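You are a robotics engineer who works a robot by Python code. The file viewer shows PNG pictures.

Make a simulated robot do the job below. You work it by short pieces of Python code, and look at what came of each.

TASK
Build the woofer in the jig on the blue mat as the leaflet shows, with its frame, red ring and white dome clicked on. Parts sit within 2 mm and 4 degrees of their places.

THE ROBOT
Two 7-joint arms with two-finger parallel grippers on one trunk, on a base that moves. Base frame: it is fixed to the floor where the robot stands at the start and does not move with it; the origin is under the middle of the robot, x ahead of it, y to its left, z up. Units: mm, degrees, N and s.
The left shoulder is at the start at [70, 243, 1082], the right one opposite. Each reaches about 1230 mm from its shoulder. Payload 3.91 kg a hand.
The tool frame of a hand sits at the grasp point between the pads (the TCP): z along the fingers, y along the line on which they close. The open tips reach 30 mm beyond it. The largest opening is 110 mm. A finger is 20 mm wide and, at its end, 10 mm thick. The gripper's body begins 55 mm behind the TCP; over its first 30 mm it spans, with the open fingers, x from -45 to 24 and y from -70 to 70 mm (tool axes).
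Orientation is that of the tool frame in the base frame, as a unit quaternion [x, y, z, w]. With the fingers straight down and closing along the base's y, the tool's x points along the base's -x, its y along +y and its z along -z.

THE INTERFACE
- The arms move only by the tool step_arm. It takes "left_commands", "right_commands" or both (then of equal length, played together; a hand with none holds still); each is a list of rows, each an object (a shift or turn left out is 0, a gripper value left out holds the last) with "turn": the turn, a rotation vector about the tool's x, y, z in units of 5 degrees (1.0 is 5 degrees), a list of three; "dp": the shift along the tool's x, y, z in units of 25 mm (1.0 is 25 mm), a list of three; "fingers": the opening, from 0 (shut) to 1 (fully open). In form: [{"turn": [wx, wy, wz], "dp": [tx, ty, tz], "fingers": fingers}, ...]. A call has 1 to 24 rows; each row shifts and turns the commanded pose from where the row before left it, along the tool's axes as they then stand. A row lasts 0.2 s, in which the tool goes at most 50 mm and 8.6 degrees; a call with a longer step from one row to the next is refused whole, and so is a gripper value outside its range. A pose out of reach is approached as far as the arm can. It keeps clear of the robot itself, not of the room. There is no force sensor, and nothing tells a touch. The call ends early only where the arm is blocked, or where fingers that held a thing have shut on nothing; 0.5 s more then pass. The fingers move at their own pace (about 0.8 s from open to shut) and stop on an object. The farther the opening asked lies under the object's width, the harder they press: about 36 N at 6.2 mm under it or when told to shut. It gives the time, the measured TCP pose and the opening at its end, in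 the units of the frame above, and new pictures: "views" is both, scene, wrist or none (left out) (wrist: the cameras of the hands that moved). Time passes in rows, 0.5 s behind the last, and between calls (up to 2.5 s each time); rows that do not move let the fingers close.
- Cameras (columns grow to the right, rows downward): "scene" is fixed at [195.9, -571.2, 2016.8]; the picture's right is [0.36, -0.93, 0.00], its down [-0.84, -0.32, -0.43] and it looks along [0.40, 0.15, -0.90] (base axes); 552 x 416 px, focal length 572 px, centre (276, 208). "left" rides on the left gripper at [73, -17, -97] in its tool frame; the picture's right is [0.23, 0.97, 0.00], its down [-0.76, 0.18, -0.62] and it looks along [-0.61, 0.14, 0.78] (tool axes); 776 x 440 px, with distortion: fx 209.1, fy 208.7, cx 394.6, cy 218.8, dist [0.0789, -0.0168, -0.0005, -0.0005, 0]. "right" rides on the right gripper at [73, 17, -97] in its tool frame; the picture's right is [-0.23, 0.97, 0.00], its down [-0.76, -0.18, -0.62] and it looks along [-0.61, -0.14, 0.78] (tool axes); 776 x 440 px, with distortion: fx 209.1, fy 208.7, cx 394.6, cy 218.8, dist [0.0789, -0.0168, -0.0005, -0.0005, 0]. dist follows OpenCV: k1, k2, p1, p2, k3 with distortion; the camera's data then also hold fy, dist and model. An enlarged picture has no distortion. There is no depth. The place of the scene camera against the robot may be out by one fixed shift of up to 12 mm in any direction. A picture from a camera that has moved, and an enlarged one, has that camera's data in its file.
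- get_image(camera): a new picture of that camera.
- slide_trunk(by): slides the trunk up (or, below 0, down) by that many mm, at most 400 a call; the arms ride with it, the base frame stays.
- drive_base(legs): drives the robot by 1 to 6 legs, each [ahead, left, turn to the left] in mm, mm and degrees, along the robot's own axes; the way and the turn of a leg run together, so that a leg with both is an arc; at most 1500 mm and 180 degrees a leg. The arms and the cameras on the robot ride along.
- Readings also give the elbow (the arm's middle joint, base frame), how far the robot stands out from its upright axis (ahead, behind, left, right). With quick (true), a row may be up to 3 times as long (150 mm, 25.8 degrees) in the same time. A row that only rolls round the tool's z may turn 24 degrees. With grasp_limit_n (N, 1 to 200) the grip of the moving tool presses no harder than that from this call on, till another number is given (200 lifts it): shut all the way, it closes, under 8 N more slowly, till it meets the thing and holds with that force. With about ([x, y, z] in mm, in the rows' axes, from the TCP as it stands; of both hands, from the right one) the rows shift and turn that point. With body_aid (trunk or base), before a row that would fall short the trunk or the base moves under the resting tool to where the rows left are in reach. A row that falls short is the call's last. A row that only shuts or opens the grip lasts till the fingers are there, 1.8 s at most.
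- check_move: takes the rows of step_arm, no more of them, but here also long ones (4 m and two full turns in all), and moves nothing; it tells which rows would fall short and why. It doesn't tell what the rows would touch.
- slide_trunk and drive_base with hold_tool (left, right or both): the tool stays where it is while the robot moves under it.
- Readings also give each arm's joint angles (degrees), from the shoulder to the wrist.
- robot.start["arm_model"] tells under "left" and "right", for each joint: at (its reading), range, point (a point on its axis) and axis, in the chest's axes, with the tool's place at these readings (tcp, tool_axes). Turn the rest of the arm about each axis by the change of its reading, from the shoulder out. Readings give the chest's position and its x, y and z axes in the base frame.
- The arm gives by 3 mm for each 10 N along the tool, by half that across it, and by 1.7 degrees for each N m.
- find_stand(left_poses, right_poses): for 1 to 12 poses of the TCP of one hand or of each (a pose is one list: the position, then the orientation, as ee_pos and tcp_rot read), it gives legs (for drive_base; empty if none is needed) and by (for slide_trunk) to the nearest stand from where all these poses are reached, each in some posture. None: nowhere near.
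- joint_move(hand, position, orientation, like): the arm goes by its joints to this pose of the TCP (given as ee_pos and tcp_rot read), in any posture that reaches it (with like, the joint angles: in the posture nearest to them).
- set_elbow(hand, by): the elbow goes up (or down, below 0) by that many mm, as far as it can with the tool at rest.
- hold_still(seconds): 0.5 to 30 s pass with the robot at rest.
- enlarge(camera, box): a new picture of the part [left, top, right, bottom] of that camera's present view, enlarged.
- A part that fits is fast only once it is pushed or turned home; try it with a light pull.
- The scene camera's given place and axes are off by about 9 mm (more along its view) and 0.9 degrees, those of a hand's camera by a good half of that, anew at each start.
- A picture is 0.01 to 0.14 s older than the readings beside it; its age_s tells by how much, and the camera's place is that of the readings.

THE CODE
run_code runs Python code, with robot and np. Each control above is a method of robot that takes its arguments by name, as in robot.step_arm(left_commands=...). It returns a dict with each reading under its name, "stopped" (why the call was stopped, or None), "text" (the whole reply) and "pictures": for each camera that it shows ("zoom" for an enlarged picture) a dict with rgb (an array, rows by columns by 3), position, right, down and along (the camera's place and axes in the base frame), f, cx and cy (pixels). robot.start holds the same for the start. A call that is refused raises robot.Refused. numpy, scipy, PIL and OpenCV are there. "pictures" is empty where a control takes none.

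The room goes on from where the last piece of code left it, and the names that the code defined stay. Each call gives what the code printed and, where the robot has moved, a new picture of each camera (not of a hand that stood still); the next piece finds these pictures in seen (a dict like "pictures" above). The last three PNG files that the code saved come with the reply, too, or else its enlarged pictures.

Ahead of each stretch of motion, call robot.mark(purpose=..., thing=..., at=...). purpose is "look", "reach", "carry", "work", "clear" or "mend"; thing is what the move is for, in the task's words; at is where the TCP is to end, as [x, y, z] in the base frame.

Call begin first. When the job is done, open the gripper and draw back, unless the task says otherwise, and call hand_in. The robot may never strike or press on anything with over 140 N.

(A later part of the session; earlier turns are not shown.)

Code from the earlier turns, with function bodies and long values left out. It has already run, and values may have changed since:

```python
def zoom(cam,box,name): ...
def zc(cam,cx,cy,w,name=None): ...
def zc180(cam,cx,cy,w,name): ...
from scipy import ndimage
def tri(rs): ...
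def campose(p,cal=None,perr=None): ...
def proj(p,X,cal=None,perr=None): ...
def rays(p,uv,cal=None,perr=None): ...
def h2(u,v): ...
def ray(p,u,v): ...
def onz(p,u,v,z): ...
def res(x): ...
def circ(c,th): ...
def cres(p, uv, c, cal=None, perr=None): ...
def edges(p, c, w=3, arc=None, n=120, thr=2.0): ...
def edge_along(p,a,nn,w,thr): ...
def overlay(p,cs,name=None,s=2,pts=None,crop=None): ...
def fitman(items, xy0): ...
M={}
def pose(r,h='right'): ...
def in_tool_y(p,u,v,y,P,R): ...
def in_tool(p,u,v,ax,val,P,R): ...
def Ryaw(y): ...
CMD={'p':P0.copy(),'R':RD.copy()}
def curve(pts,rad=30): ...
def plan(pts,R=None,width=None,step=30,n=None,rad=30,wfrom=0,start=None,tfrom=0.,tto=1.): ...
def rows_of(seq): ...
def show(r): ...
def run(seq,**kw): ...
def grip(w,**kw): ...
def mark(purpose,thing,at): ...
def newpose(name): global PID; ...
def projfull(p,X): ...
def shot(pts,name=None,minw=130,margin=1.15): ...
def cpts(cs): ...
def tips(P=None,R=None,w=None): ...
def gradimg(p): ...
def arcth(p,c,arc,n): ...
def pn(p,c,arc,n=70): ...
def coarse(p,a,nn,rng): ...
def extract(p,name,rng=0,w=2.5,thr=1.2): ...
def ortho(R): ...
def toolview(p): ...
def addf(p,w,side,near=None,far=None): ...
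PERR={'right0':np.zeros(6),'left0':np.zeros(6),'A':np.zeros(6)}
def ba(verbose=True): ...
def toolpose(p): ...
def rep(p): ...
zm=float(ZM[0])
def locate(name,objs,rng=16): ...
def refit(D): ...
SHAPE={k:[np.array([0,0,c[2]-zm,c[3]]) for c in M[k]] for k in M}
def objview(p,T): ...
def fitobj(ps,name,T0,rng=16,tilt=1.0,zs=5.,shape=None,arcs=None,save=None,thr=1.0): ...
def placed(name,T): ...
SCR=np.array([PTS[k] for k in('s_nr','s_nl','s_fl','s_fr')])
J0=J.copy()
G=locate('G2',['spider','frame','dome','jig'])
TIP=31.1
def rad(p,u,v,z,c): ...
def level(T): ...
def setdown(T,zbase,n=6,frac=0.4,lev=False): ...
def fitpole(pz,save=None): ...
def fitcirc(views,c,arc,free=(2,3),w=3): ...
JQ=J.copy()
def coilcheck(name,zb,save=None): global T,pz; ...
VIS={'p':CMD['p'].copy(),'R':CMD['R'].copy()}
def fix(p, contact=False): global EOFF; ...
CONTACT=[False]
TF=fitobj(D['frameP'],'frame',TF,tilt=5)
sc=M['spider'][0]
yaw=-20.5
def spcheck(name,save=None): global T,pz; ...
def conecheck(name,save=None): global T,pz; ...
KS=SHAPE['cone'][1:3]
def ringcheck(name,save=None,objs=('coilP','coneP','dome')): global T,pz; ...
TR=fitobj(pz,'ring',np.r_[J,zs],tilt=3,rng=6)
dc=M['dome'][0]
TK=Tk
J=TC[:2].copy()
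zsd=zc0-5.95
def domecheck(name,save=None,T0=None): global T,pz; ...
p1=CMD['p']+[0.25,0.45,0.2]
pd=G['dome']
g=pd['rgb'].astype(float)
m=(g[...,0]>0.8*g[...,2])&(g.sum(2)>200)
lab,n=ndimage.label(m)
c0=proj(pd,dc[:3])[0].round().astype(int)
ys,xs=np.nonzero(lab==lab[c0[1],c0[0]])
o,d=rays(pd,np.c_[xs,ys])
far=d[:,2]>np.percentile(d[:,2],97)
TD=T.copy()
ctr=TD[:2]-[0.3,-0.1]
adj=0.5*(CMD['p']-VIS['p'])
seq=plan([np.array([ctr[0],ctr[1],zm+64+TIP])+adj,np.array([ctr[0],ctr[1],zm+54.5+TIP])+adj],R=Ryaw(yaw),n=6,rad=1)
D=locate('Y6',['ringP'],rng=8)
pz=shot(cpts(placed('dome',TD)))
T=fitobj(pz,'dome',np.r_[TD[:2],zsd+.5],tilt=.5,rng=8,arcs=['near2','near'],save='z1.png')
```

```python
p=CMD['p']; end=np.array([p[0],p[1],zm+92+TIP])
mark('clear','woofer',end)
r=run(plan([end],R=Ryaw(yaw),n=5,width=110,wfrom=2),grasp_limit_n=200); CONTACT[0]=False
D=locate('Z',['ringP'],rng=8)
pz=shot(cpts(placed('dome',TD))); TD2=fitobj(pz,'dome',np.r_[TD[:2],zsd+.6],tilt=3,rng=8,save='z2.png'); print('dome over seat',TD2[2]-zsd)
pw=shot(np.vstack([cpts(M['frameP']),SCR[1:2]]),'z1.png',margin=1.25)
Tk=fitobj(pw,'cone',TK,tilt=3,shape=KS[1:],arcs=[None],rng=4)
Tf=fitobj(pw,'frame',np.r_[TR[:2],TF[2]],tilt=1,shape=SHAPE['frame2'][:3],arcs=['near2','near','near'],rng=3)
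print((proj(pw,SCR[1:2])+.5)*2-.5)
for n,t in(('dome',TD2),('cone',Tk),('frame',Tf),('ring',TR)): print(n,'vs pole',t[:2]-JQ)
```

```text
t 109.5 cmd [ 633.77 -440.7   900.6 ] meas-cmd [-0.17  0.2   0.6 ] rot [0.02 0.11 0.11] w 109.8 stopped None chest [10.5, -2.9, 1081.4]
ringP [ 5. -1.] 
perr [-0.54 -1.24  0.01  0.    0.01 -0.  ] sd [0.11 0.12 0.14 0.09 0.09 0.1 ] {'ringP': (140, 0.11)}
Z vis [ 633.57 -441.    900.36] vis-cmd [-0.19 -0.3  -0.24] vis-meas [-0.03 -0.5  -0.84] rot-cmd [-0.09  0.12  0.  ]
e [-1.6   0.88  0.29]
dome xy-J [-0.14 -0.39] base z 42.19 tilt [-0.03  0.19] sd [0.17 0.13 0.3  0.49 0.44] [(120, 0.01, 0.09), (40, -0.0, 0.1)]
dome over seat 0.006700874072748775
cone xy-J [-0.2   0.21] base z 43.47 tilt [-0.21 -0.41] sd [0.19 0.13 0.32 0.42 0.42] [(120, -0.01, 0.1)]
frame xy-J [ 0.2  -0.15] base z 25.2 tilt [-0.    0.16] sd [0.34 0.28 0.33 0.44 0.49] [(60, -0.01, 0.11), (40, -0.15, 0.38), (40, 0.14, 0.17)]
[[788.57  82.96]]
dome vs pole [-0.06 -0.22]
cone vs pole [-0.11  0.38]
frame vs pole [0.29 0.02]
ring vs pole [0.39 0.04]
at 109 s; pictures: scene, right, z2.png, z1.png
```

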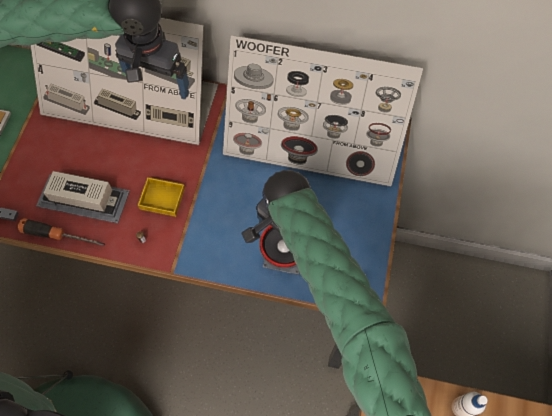

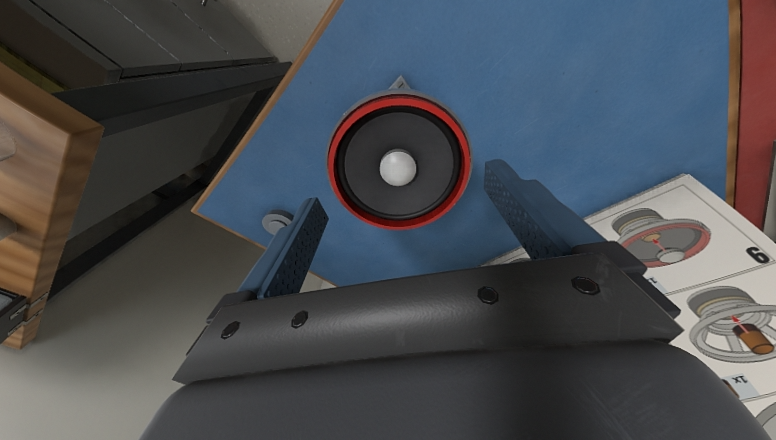

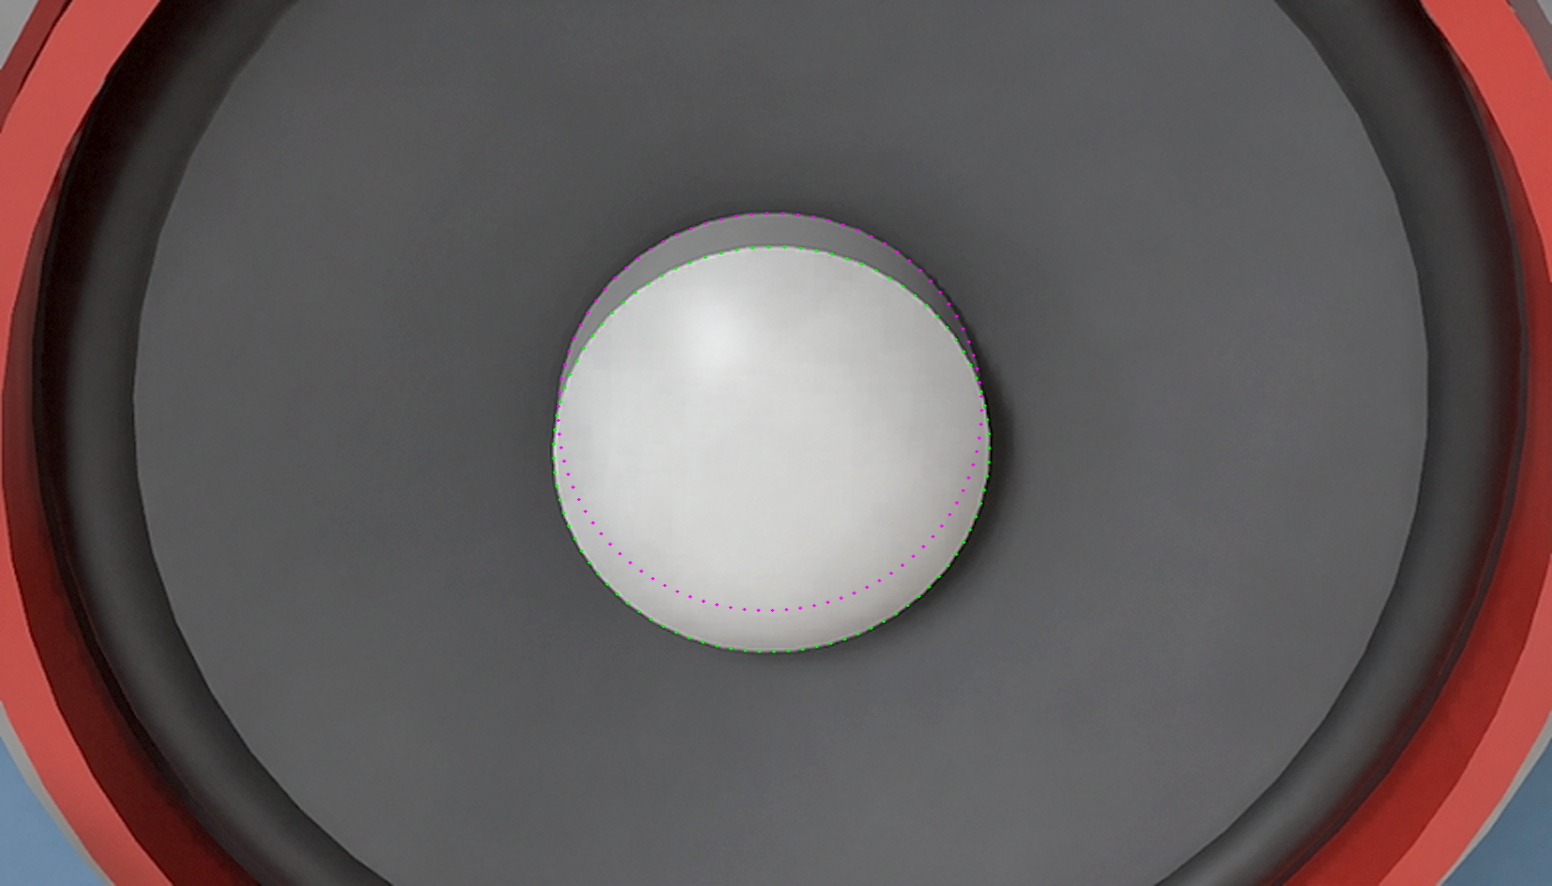

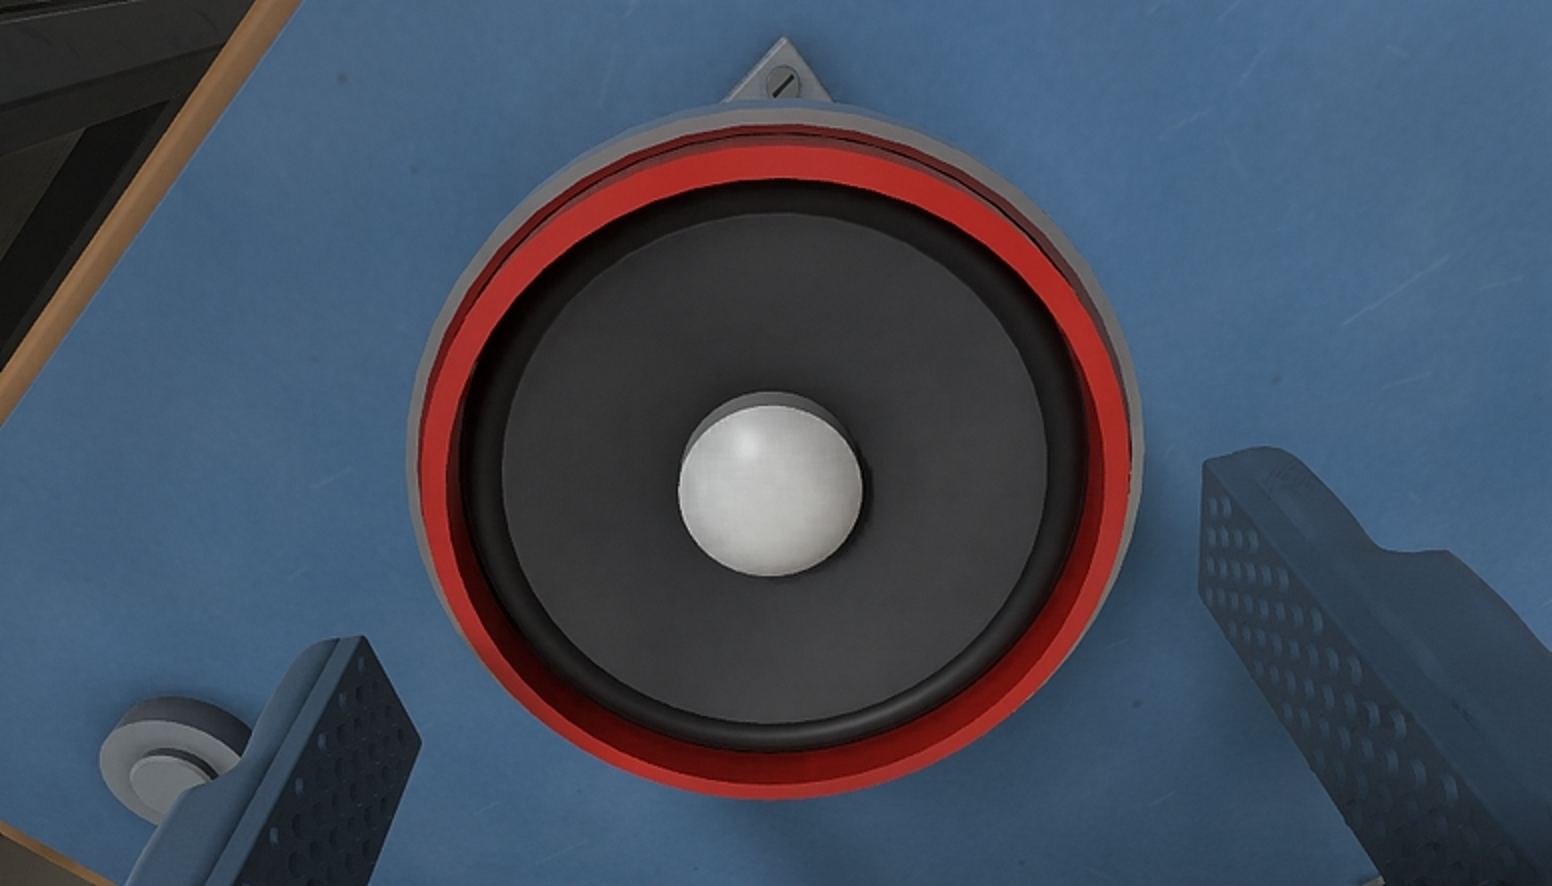

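```python
p=CMD['p']; end=np.array([565,-560,985.])
mark('clear','woofer',end)
r=run(plan([p+[0,0,30],end],R=Ryaw(yaw),n=8,rad=25))
newpose('Z2'); PERR['Z2']=np.zeros(6)
pw=shot(np.vstack([cpts(M['frameP']),SCR]),'z1.png',margin=1.25)
print((proj(pw,SCR)+.5)*2-.5)
pst=shot(cpts([np.r_[sc[:2],zm+5,22]]),'z3.png')
sf=zc('scene',284,246,92,'z2.png'); sf.update(cam='scene',pid='scene0')
print((proj(sf,SCR)+.5)*2-.5)
J=J0
for n,T0,sh,ar in(('ring',TR,SHAPE['ring'][:2],[None,None]),('dome',TD2,SHAPE['dome'],['near2','near']),('cone',Tk,KS[1:],[None]),('frame',Tf,SHAPE['frame2'][:2],['near2','near'])):
    fitobj(sf,n,np.r_[T0[:3]],tilt=.01,zs=.01,shape=sh,arcs=ar,rng=4)
```

```text
t 112.1 cmd [ 565. -560.  985.] meas-cmd [-0.7 -1.4 -0.1] rot [0.02 0.11 0.11] w 109.8 stopped None chest [10.0, -4.7, 1082.5]
[[414.71 400.87]
 [763.44 115.47]
 [898.24 432.94]
 [575.06 653.38]]
[[708.38 724.95]
 [325.57 645.54]
 [409.91 290.6 ]
 [783.45 367.96]]
ring xy-J [0.15 0.98] base z 60.25 tilt [-0.  0.] sd [0.07 0.08 0.01 0.01 0.01] [(111, -0.06, 0.11), (112, 0.31, 0.32)]
dome xy-J [-0.23  0.8 ] base z 42.19 tilt [-0.  0.] sd [0.09 0.1  0.01 0.01 0.01] [(60, 0.01, 0.09), (40, -0.02, 0.04)]
cone xy-J [-0.43  1.36] base z 43.47 tilt [ 0. -0.] sd [0.11 0.11 0.01 0.01 0.01] [(112, -0.36, 0.37)]
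frame xy-J [ 2.01 -0.07] base z 25.2 tilt [-0.  0.] sd [0.16 0.17 0.01 0.01 0.01] [(55, -0.02, 0.64), (40, 0.33, 1.33)]
at 112 s; pictures: scene, right, z1.png, z3.png, z2.png
```

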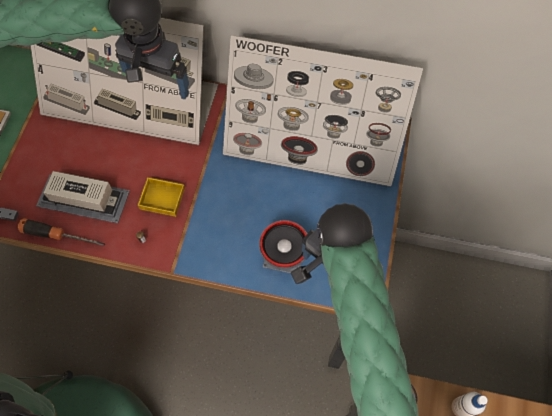

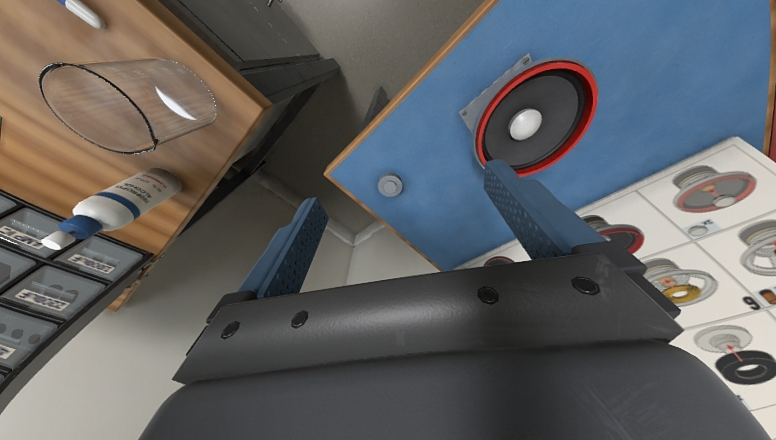

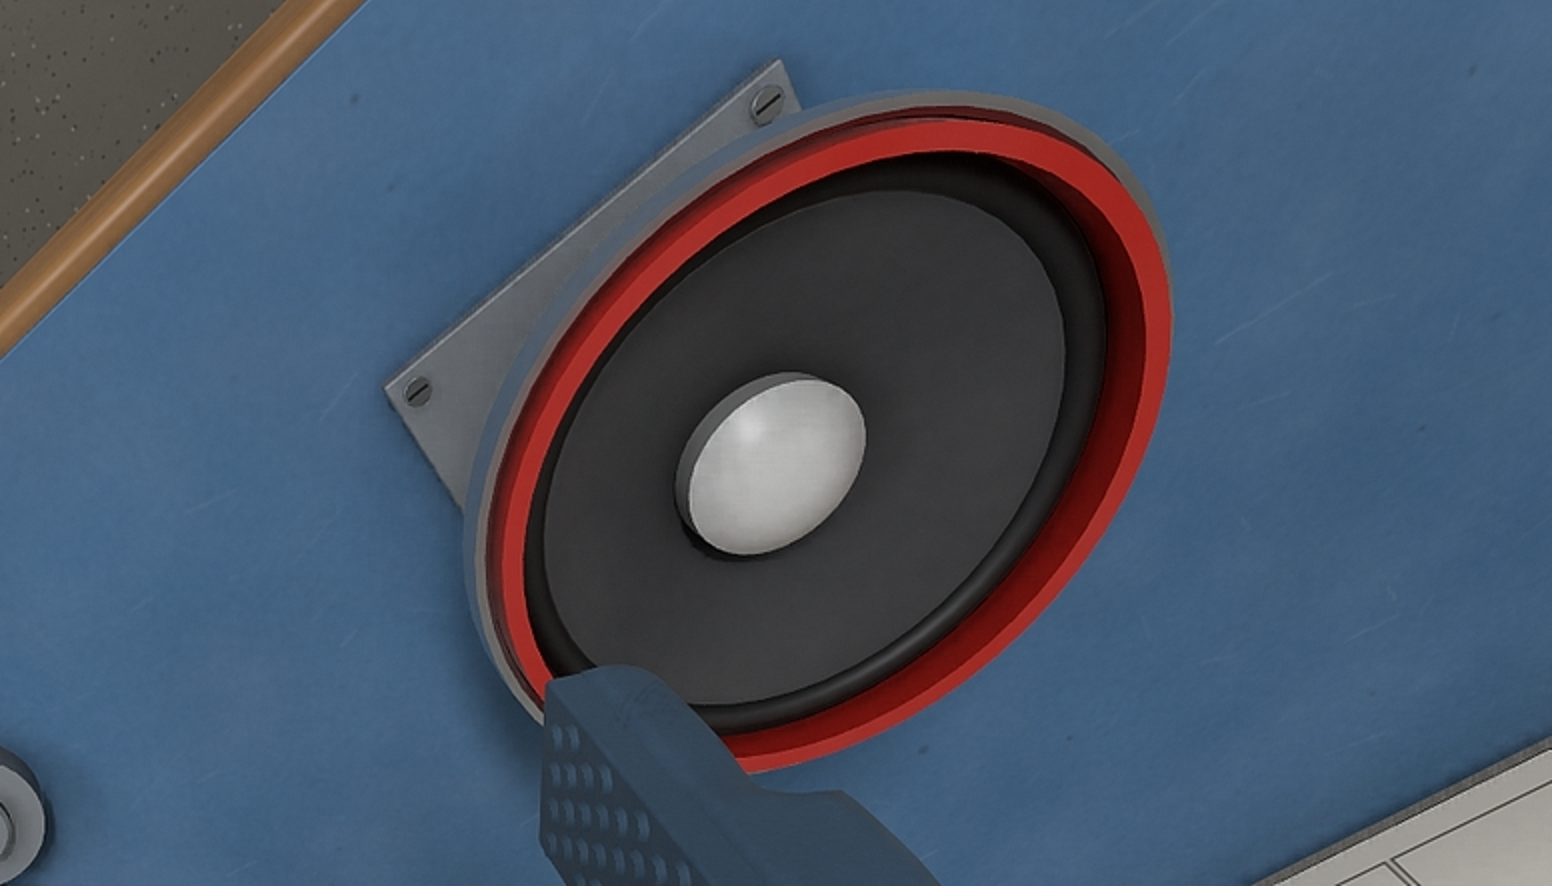

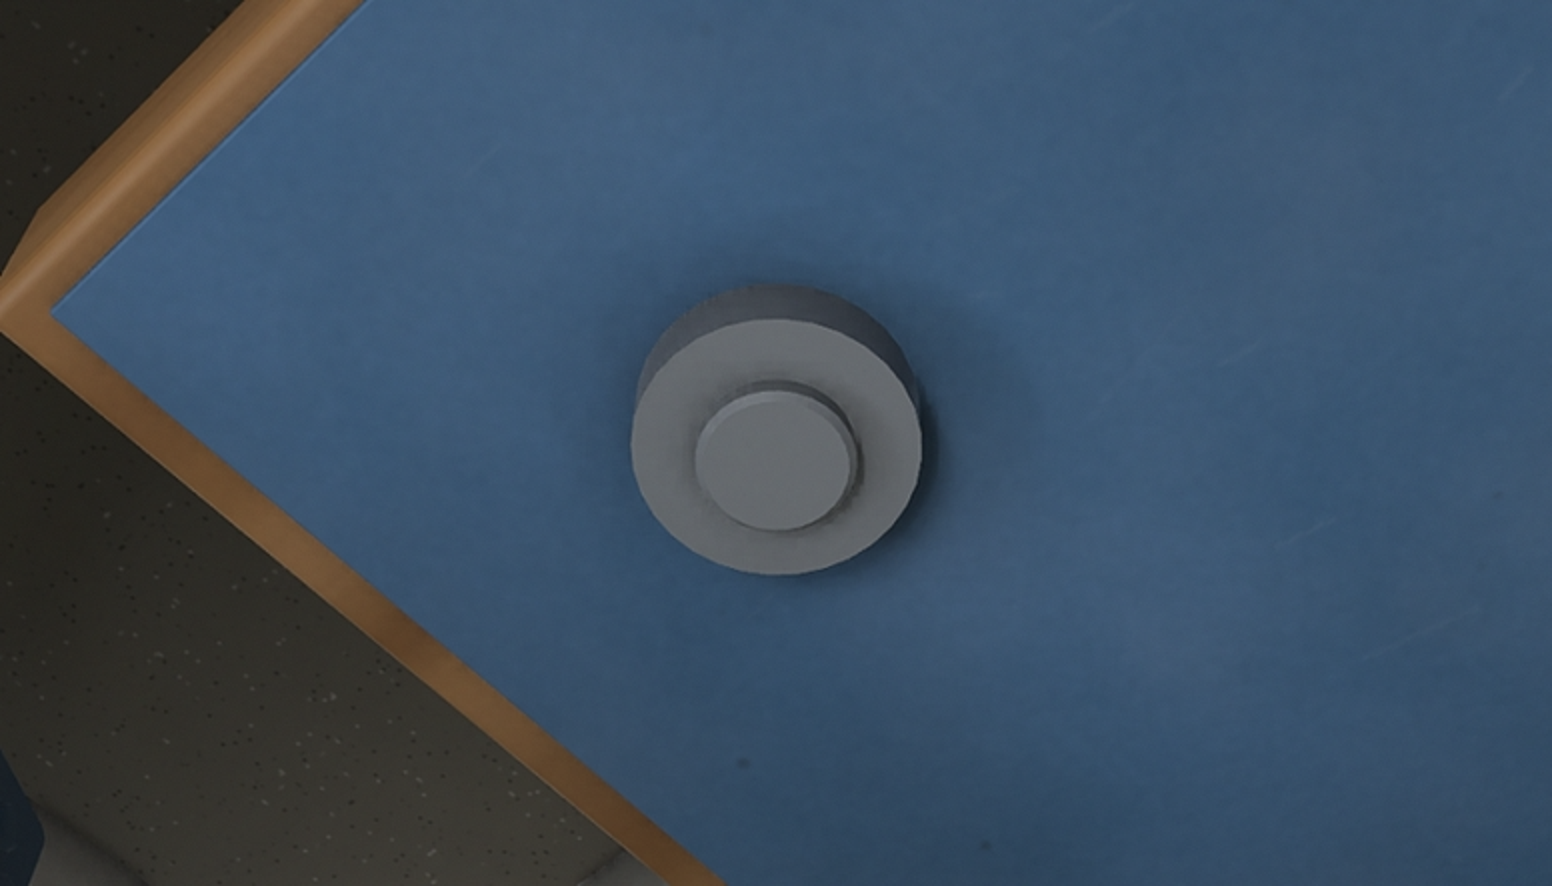

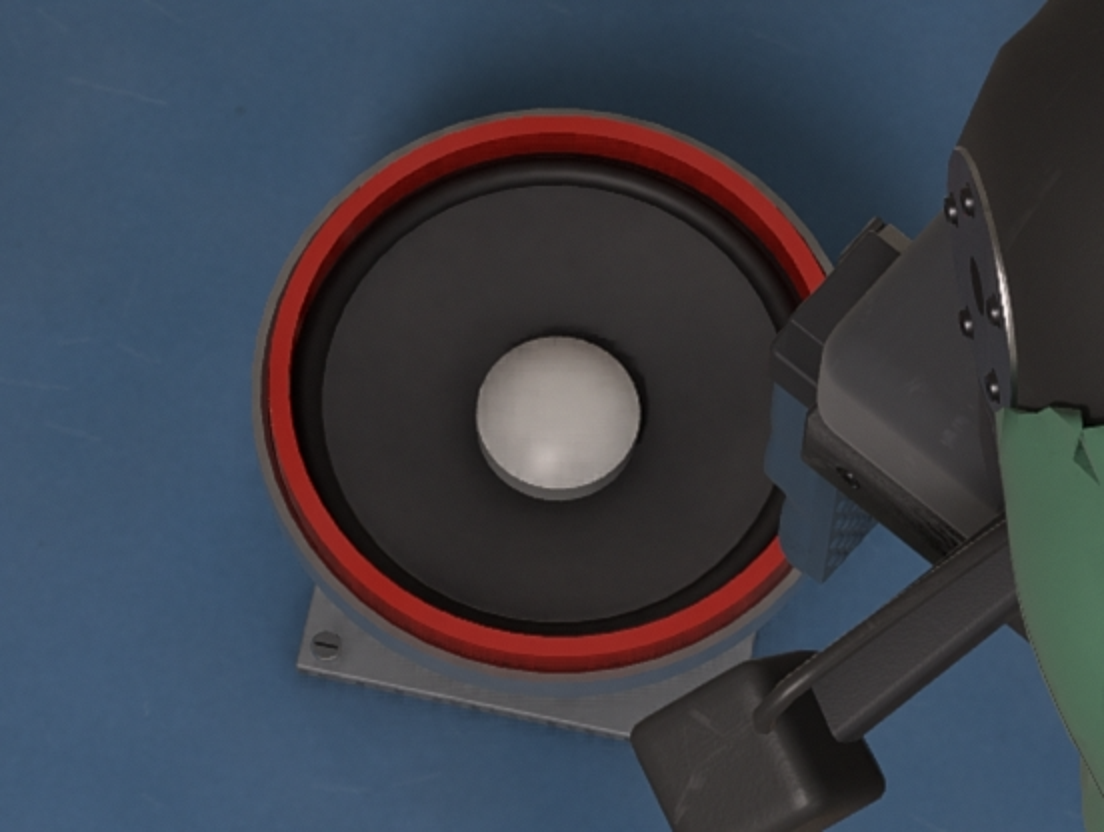

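```python
Tf2=fitobj(sf,'frame',np.r_[J0+[0,0.7],TF[2]],tilt=.01,zs=.01,shape=SHAPE['frame2'][:3],arcs=[None,'near','near2'],rng=0,save='z1.png')
```

```text
frame xy-J [0.26 1.03] base z 25.17 tilt [-0.  0.] sd [0.07 0.08 0.01 0.01 0.01] [(109, 0.06, 0.15), (40, -0.04, 0.11), (55, 0.23, 0.24)]
at 112 s; pictures: z1.png
```

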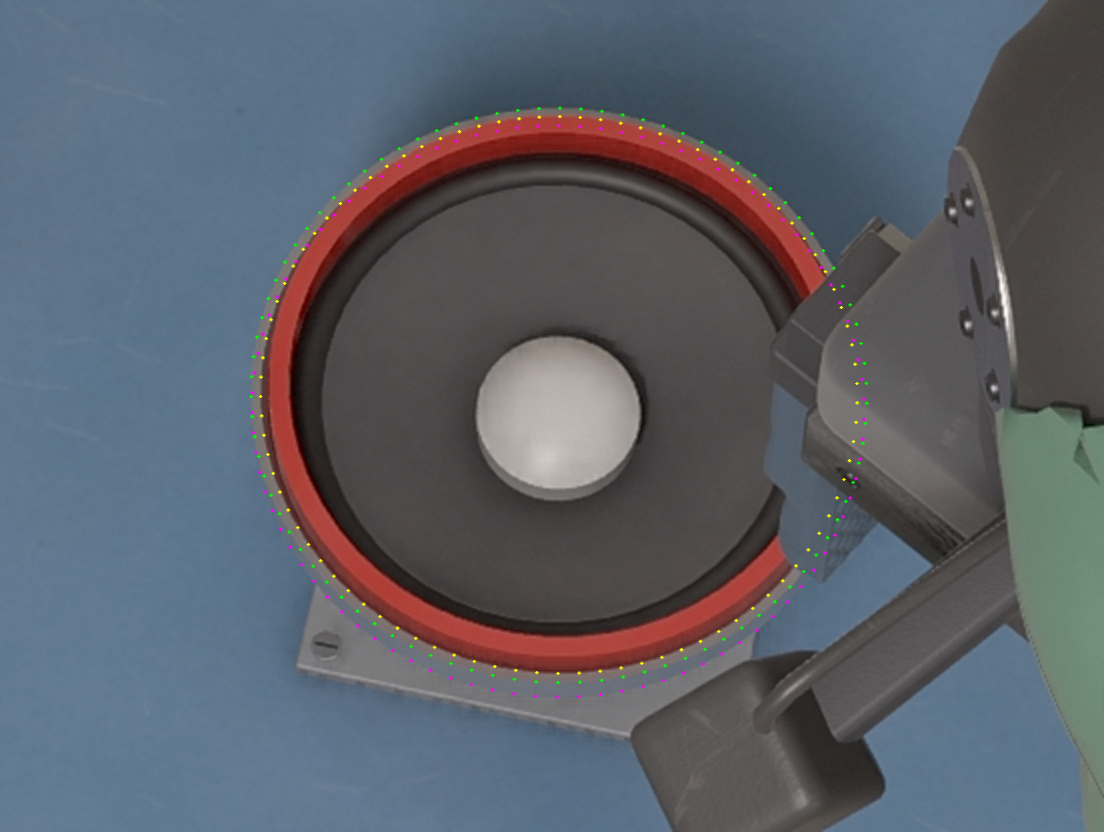

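Request:
hand_in()

```text
Handed in.
```

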